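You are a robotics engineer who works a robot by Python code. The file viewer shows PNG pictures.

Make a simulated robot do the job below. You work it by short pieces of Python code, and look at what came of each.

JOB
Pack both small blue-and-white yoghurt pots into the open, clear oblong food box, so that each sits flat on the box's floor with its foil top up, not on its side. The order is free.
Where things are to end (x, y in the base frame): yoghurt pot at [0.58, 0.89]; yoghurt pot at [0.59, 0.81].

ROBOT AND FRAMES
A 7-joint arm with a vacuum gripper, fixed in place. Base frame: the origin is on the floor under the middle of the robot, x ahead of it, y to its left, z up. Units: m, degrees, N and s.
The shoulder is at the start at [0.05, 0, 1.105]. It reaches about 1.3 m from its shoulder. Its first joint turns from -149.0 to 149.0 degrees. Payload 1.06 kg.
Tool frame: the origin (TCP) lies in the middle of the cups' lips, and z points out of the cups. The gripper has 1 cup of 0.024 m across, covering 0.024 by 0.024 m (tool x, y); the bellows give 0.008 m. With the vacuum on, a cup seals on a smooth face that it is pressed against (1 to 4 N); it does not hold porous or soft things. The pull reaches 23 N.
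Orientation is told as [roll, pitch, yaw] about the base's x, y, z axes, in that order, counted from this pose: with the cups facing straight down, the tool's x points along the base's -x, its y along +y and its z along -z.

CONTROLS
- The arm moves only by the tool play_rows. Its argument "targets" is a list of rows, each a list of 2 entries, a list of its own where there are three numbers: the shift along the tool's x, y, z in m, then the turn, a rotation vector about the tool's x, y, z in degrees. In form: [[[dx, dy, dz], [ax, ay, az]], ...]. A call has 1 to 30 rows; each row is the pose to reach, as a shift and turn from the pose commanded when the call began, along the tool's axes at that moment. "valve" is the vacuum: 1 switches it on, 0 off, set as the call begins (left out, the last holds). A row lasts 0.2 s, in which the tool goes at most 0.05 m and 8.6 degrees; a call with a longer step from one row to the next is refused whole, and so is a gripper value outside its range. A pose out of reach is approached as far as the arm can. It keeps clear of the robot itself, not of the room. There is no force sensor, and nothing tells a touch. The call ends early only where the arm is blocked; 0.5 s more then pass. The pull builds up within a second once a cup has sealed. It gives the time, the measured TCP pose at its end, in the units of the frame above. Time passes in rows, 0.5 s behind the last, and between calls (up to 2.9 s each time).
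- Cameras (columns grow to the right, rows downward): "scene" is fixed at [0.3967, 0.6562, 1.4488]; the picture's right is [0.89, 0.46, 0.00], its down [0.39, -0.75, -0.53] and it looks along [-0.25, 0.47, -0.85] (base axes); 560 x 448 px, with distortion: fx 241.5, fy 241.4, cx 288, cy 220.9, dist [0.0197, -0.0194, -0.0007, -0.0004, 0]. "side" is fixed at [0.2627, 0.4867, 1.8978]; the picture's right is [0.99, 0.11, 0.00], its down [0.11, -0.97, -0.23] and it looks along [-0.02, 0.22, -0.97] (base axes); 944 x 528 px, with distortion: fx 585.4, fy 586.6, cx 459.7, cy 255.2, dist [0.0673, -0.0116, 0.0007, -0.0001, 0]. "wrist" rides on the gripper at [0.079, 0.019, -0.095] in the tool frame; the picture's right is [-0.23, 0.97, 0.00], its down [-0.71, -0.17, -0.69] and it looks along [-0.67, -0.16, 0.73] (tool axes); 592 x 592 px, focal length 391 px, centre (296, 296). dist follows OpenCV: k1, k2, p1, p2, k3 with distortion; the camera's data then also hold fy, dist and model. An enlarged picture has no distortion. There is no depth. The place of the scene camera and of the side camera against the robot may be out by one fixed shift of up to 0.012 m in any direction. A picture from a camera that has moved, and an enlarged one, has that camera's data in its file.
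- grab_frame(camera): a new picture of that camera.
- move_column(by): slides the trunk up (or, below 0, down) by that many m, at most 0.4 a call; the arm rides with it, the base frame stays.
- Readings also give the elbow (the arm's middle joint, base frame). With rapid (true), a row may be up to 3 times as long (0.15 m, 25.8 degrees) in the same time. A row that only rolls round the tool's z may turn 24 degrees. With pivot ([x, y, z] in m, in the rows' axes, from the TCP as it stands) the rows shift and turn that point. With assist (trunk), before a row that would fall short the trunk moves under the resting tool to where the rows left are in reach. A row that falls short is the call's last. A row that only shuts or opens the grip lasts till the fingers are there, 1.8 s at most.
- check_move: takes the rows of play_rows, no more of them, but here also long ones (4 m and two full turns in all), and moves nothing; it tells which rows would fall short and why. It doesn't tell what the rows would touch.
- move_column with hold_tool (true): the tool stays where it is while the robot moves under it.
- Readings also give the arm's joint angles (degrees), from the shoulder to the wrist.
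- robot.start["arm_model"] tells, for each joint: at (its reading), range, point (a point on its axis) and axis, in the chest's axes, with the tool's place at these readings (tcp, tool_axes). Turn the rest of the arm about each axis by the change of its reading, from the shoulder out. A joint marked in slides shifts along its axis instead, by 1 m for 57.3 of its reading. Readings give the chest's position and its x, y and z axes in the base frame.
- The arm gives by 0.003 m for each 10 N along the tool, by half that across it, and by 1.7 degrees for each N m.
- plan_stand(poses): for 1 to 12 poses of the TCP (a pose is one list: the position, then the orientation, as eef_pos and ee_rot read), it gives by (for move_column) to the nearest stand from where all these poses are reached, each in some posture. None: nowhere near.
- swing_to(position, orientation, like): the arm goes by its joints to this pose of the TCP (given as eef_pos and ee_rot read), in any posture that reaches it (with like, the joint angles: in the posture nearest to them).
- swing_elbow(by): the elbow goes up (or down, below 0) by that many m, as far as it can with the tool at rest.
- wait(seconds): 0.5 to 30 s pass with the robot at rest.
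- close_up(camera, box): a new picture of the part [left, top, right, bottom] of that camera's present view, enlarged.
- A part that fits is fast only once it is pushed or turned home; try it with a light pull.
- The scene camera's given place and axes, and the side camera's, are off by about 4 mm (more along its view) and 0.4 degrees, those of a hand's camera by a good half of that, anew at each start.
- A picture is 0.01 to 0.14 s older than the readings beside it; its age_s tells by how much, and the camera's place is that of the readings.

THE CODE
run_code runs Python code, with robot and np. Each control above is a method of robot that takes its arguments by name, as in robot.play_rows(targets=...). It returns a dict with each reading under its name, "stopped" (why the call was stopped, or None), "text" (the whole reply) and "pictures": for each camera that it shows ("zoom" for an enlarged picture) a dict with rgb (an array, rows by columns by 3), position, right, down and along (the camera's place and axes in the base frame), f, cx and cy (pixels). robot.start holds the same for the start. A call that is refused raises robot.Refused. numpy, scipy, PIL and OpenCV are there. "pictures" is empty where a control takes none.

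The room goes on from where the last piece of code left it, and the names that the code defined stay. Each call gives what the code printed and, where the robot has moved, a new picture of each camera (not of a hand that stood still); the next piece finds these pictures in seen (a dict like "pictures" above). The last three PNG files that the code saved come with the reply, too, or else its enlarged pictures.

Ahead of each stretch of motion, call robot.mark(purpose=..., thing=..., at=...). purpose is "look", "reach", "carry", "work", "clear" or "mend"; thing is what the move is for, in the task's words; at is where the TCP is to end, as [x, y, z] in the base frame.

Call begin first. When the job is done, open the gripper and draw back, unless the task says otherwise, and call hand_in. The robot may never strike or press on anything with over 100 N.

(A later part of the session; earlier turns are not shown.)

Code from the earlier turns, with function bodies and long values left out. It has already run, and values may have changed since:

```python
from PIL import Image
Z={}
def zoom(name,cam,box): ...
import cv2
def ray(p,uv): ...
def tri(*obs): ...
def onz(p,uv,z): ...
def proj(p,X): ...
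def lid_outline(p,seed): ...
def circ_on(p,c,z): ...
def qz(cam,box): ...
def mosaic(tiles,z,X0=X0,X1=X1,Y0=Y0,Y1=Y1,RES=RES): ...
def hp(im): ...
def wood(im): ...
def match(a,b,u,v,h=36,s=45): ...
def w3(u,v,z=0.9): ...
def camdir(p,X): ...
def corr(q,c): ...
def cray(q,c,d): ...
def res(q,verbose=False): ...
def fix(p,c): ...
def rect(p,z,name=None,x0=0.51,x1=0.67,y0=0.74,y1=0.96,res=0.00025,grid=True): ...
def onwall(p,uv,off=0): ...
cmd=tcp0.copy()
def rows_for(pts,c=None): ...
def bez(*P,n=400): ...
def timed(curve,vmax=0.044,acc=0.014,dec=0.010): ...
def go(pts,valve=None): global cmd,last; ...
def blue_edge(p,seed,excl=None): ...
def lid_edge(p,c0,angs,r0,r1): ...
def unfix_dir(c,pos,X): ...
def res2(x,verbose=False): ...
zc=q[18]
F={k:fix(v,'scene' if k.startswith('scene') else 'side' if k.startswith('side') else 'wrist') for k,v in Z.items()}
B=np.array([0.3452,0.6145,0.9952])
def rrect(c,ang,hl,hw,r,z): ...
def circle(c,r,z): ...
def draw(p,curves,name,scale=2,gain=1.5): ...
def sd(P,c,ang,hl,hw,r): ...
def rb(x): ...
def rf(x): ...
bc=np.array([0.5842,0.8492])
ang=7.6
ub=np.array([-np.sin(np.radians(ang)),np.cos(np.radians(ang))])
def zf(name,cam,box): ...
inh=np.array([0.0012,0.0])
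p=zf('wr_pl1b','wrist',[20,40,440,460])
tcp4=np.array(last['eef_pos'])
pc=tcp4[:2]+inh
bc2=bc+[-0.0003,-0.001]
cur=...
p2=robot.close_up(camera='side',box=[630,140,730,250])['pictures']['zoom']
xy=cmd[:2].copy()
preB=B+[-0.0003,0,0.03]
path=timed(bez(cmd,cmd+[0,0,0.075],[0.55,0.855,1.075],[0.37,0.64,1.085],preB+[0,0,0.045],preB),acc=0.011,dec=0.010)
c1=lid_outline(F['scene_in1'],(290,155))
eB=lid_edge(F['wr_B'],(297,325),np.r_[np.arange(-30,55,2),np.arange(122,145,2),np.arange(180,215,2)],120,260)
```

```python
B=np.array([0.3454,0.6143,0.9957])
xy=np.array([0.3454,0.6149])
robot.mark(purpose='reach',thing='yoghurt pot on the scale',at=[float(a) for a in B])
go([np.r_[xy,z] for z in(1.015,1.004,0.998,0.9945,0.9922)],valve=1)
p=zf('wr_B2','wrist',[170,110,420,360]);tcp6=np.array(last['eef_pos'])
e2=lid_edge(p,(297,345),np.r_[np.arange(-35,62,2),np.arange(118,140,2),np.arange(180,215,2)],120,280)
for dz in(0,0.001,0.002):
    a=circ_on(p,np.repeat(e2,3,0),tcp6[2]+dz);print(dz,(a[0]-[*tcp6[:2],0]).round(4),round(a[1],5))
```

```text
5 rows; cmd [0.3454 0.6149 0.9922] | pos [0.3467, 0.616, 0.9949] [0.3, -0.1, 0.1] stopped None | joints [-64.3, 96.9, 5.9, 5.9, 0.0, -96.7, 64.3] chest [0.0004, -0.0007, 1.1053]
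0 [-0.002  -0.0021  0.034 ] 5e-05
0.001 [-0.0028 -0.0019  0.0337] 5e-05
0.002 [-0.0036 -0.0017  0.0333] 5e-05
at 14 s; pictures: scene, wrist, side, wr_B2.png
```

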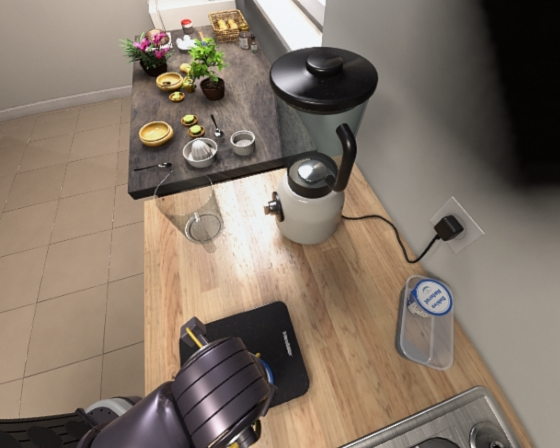

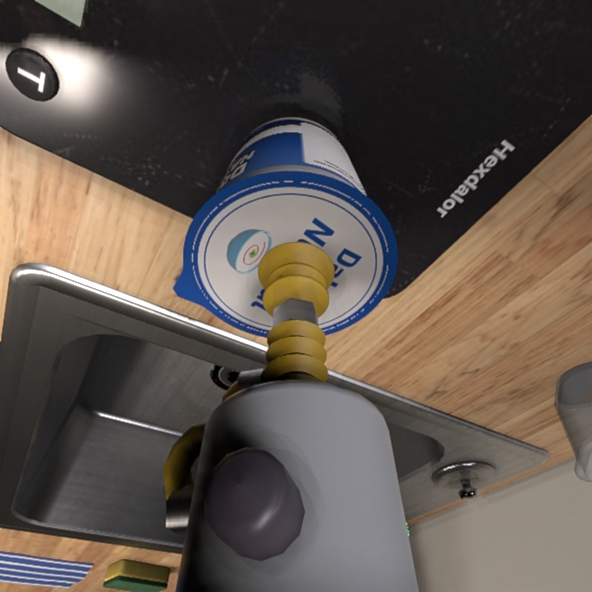

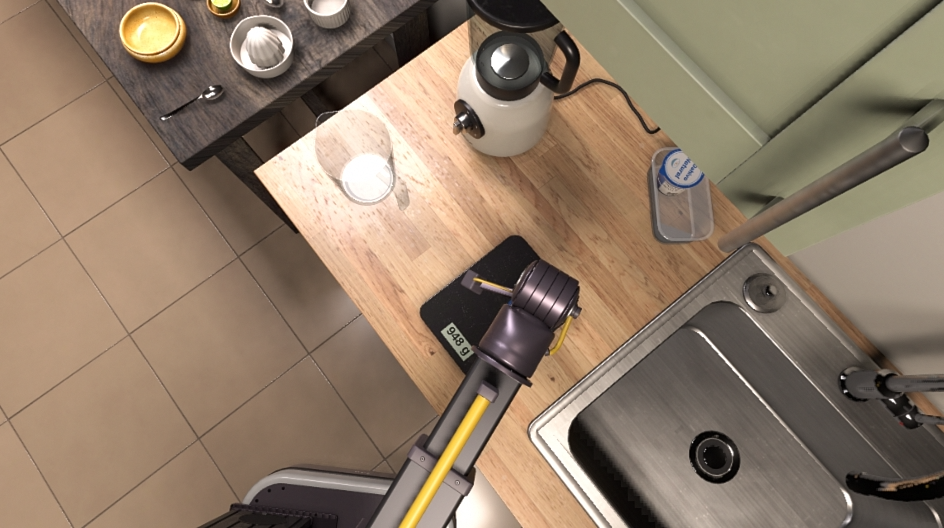

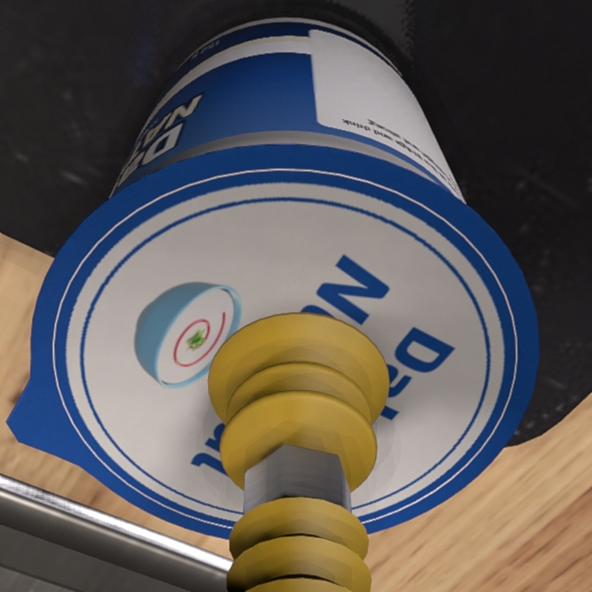

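```python
end=np.array([0.5900,0.8110,1.052])
path=timed(bez(cmd,cmd+[0,0,0.08],[0.42,0.675,1.095],np.r_[end[:2]-[0.006,0.005],1.09],end),vmax=0.042,acc=0.008,dec=0.007);print(path.round(3))
robot.mark(purpose='carry',thing='yoghurt pot from the scale',at=[0.590,0.811,0.98])
go(path)
p=zf('wr_pl2','wrist',[130,0,550,420]);tcp7=np.array(last['eef_pos'])
inh2=np.array([-0.0008,-0.0012]);pc=tcp7[:2]+inh2
cur=[(rrect(bc,ang,0.0815,0.0455,0.023,0.966),(0,255,0)),(rrect(bc,ang,0.0675,0.029,0.015,zc+0.001),(255,255,0)),(circle(pc,0.0255,zc+0.003),(255,0,0)),(circle(pc,0.0342,0.980),(255,0,0)),(circle([0.578,0.888],0.0342,0.980),(0,255,255)),(circle(pc,0.0255,tcp7[2]-0.066),(255,0,255)),(circle(pc,0.0342,tcp7[2]+0.001),(255,0,255))]
draw(p,cur,'o1.png',gain=1.3)
```

```text
[[0.346 0.615 1.   ]
 [0.348 0.617 1.014]
 [0.356 0.623 1.034]
 [0.373 0.637 1.053]
 [0.4   0.659 1.067]
 [0.43  0.682 1.076]
 [0.46  0.707 1.08 ]
 [0.49  0.731 1.082]
 [0.52  0.755 1.08 ]
 [0.545 0.775 1.077]
 [0.565 0.791 1.072]
 [0.579 0.802 1.065]
 [0.588 0.809 1.058]
 [0.59  0.811 1.052]]
14 rows; cmd [0.59  0.811 1.052] | pos [0.5899, 0.8125, 1.051] [0.2, -0.1, 0.1] stopped None | joints [-56.4, 98.2, 14.4, 14.4, 0.0, -98.0, 56.3] chest [-0.0004, 0.0006, 1.1048]
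at 18 s; pictures: scene, wrist, side, wr_pl2.png, o1.png
```

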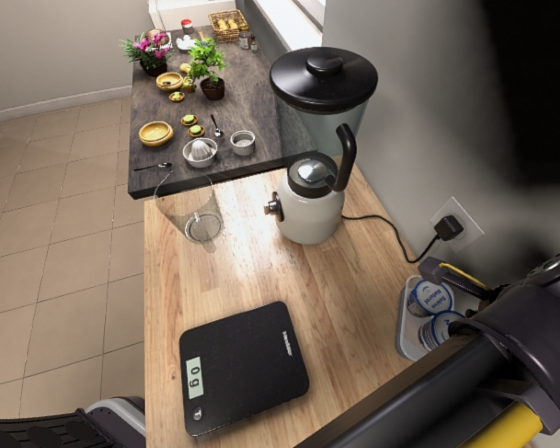

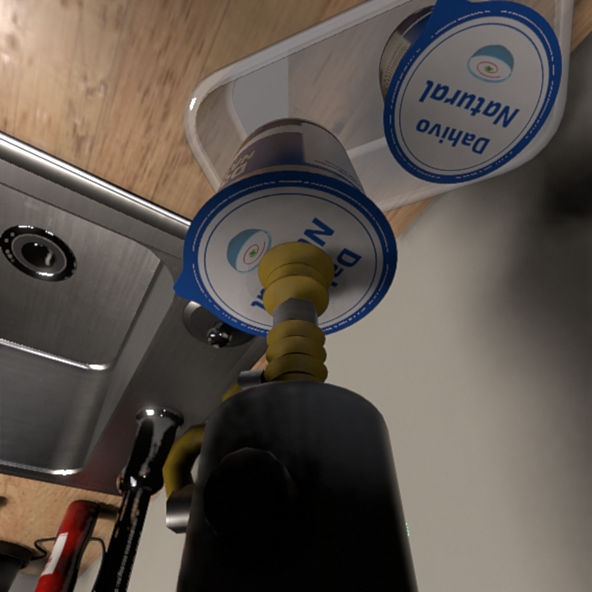

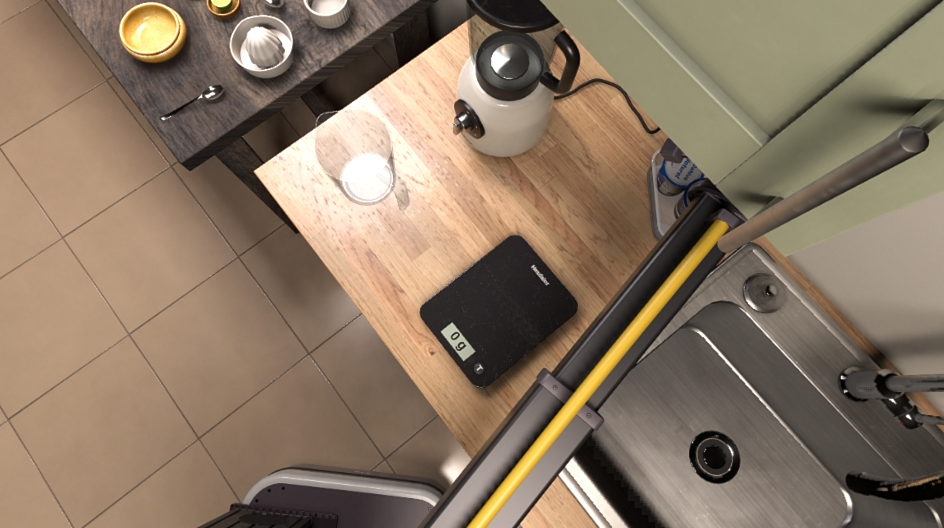

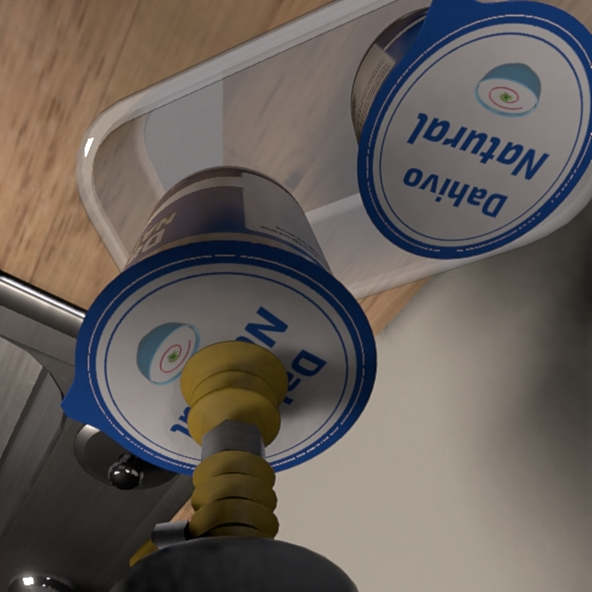

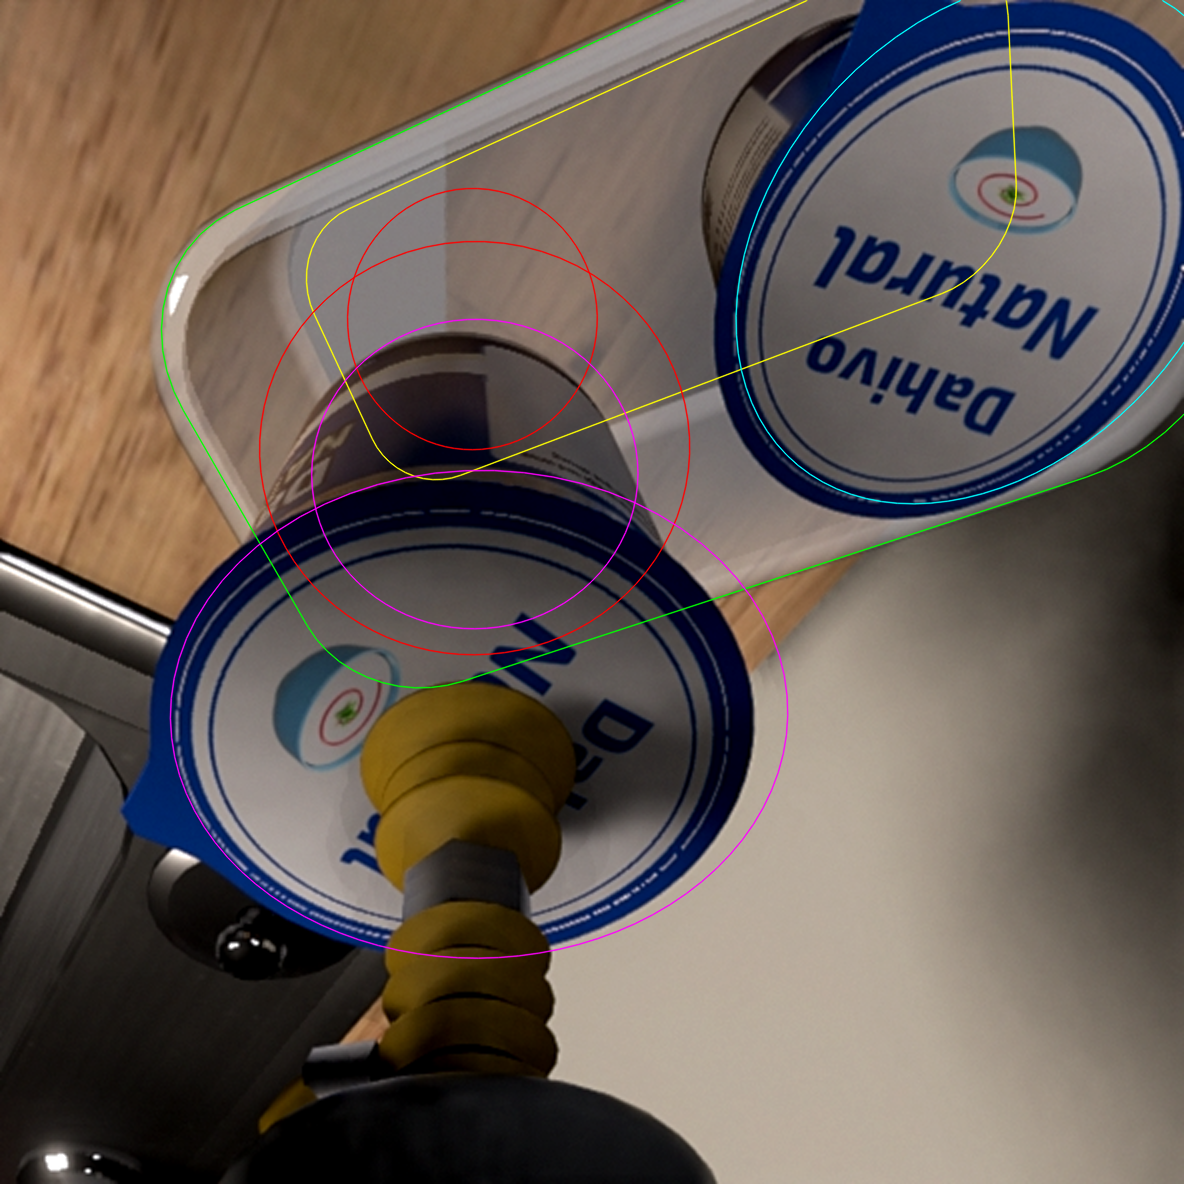

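```python
xy=cmd[:2]+[0,0.0003]
robot.mark(purpose='carry',thing='yoghurt pot from the scale',at=[0.590,0.811,0.98])
go([np.r_[xy,z] for z in(1.044,1.028,1.011,0.997,0.988,0.982,0.979)])
p=zf('wr_pl2b','wrist',[110,0,592,482])
```

```text
7 rows; cmd [0.59   0.8113 0.979 ] | pos [0.5907, 0.8097, 0.9822] [0.3, -0.1, 0.1] stopped None | joints [-56.3, 94.1, 14.2, 14.2, 0.0, -93.9, 56.3] chest [-0.0006, 0.0002, 1.105]
at 19 s; pictures: scene, wrist, side, wr_pl2b.png
```

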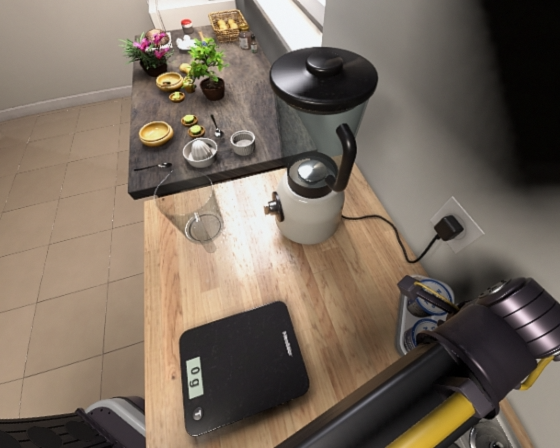

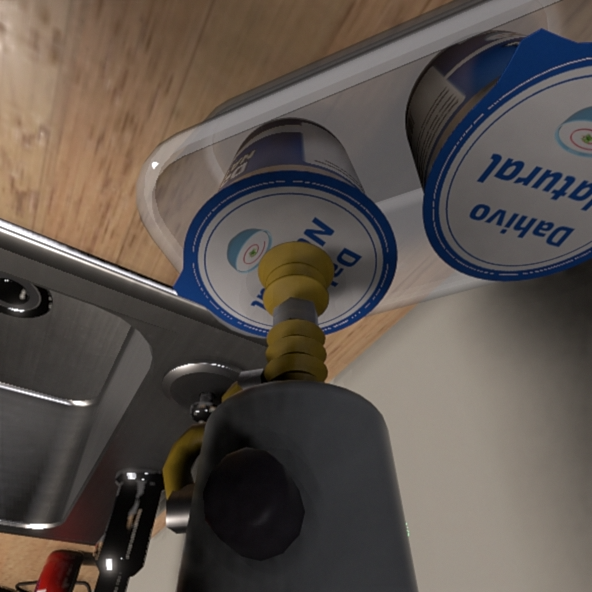

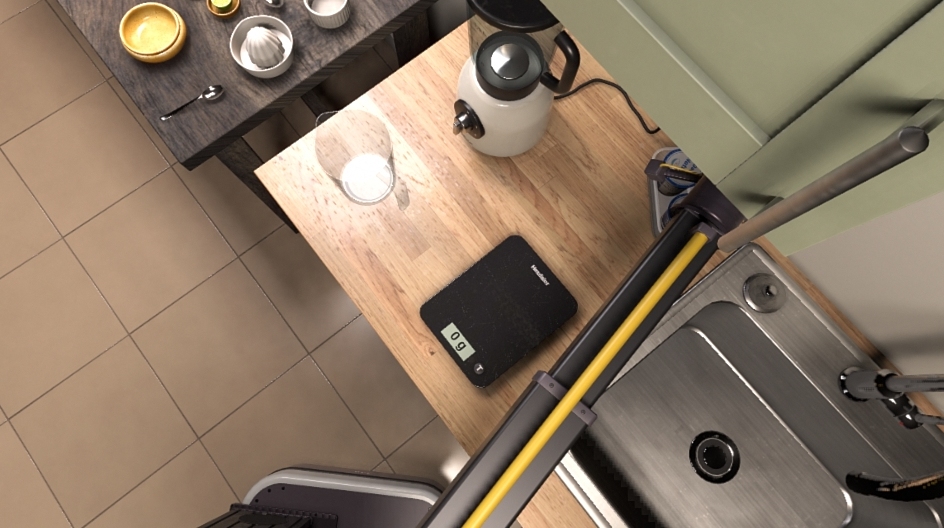

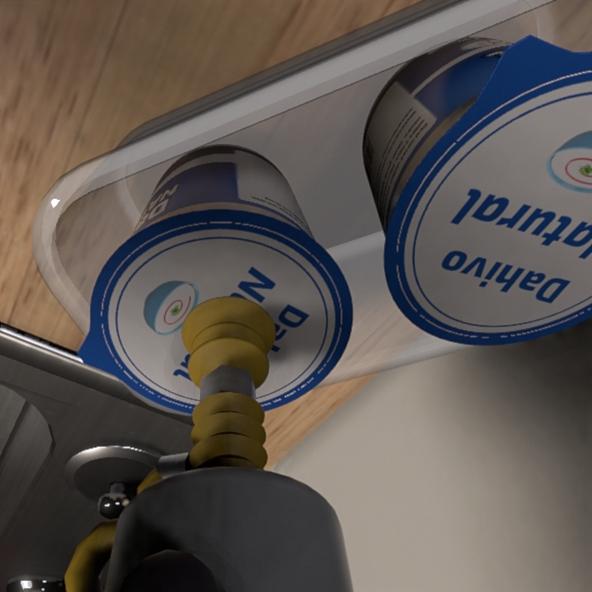

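```python
fin=np.array([0.47,0.64,1.08])
robot.mark(purpose='clear',thing='yoghurt pot from the scale',at=[float(a) for a in fin])
xy=cmd[:2].copy()
go([np.r_[xy,0.980],np.r_[xy,0.9815]],valve=0)
go(timed(bez(cmd,cmd+[0,0,0.07],[0.57,0.78,1.08],fin),acc=0.011,dec=0.010))
zf('scene_end','scene',[380,265,475,375]);zf('side_end','side',[630,140,730,250])
Image.fromarray(np.vstack([Z['side_end']['rgb']])).save('side_end.png')
for k in('scene_end',):
    im=Z[k]['rgb']
    for n,c in(('far',[0.578,0.888]),('near',[0.589,0.811])):
        s=proj(F[k],np.r_[c,0.98])[0].astype(int)
        try:
            cc=lid_outline(F[k],tuple(s));a=circ_on(F[k],cc,0.98);print(n,a[0].round(4),round(a[1],5))
        except Exception as e: print(n,e)
```

```text
2 rows; cmd [0.59   0.8113 0.9815] | pos [0.5914, 0.8113, 0.9812] [0.3, -0.1, 0.0] stopped None | joints [-56.3, 94.1, 14.2, 14.2, 0.0, -93.8, 56.3] chest [-0.0004, 0.0006, 1.1048]
10 rows; cmd [0.47 0.64 1.08] | pos [0.4705, 0.6417, 1.0818] [0.3, -0.2, 0.1] stopped None | joints [-56.7, 102.4, 8.7, 8.7, 0.0, -102.1, 56.7] chest [-0.0003, 0.0007, 1.1048]
far [0.578  0.8878 0.0337] 0.0002
near [0.5671 0.866  0.1233] 0.01193
at 23 s; pictures: scene, wrist, side, scene_end.png, side_end.png
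```

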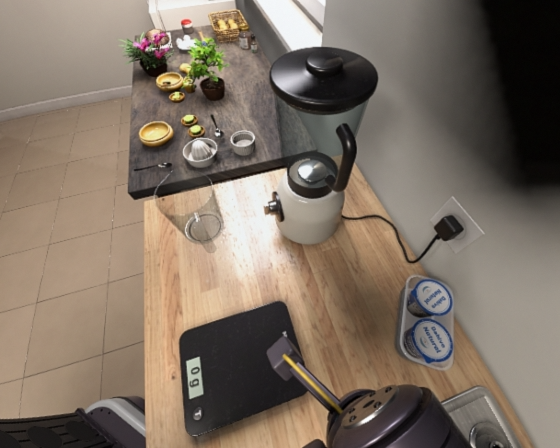

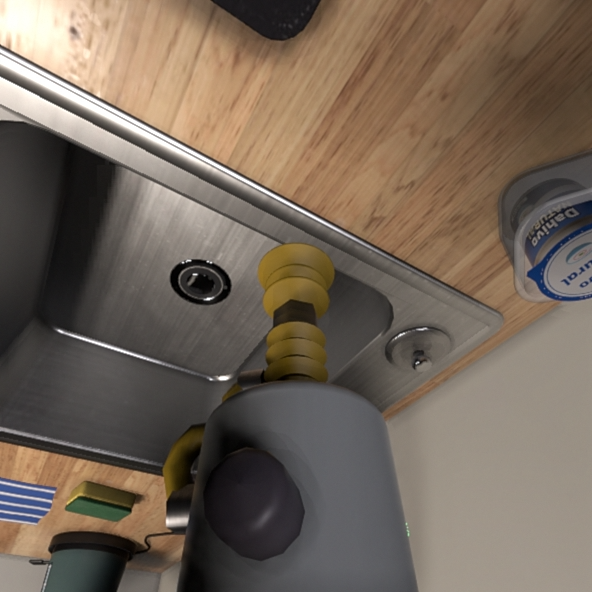

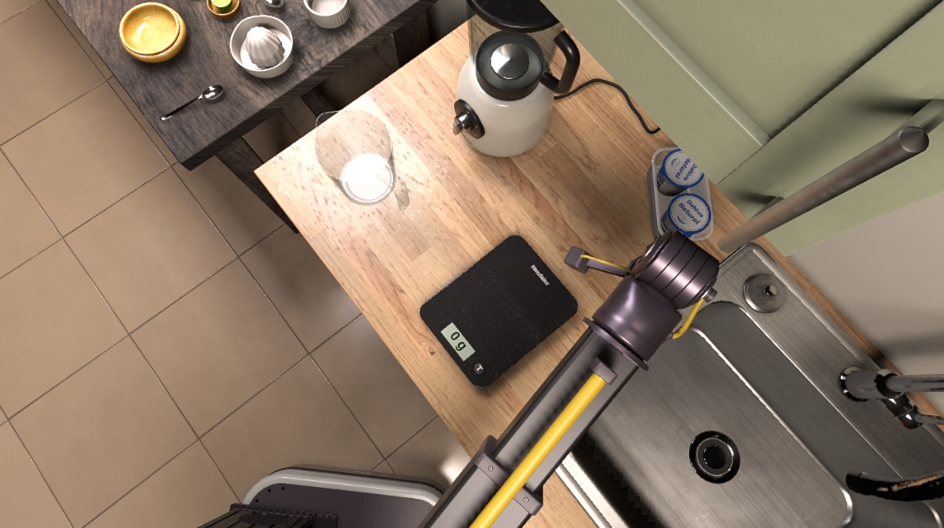

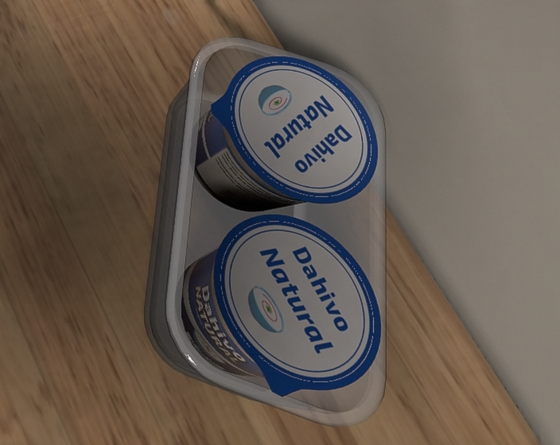

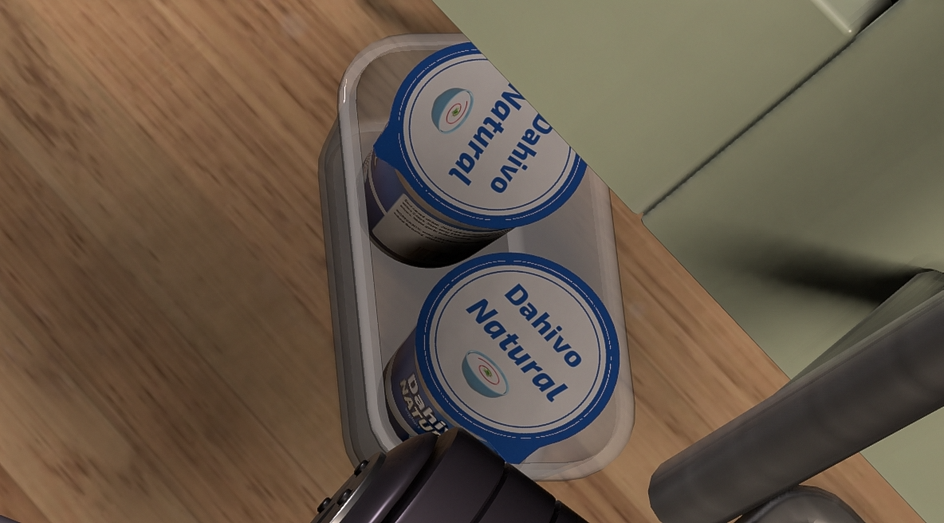

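```python
for k,pts in(('side_end',[(416,340),(440,280),(505,252),(575,272),(619,350),(600,415),(450,415)]),('scene_end',[(214,275),(230,233),(272,214),(340,246),(381,325),(350,385),(232,333)])):
    a=circ_on(F[k],np.repeat(np.array(pts,float),3,0),0.98);print(k,a[0].round(4),round(a[1],5))
```

```text
side_end [0.5898 0.8113 0.0344] 9e-05
scene_end [0.5898 0.811  0.0342] 0.00014
at 23 s; pictures: none, as the robot has not moved
```

Request:
hand_in()

```text
Handed in.
```

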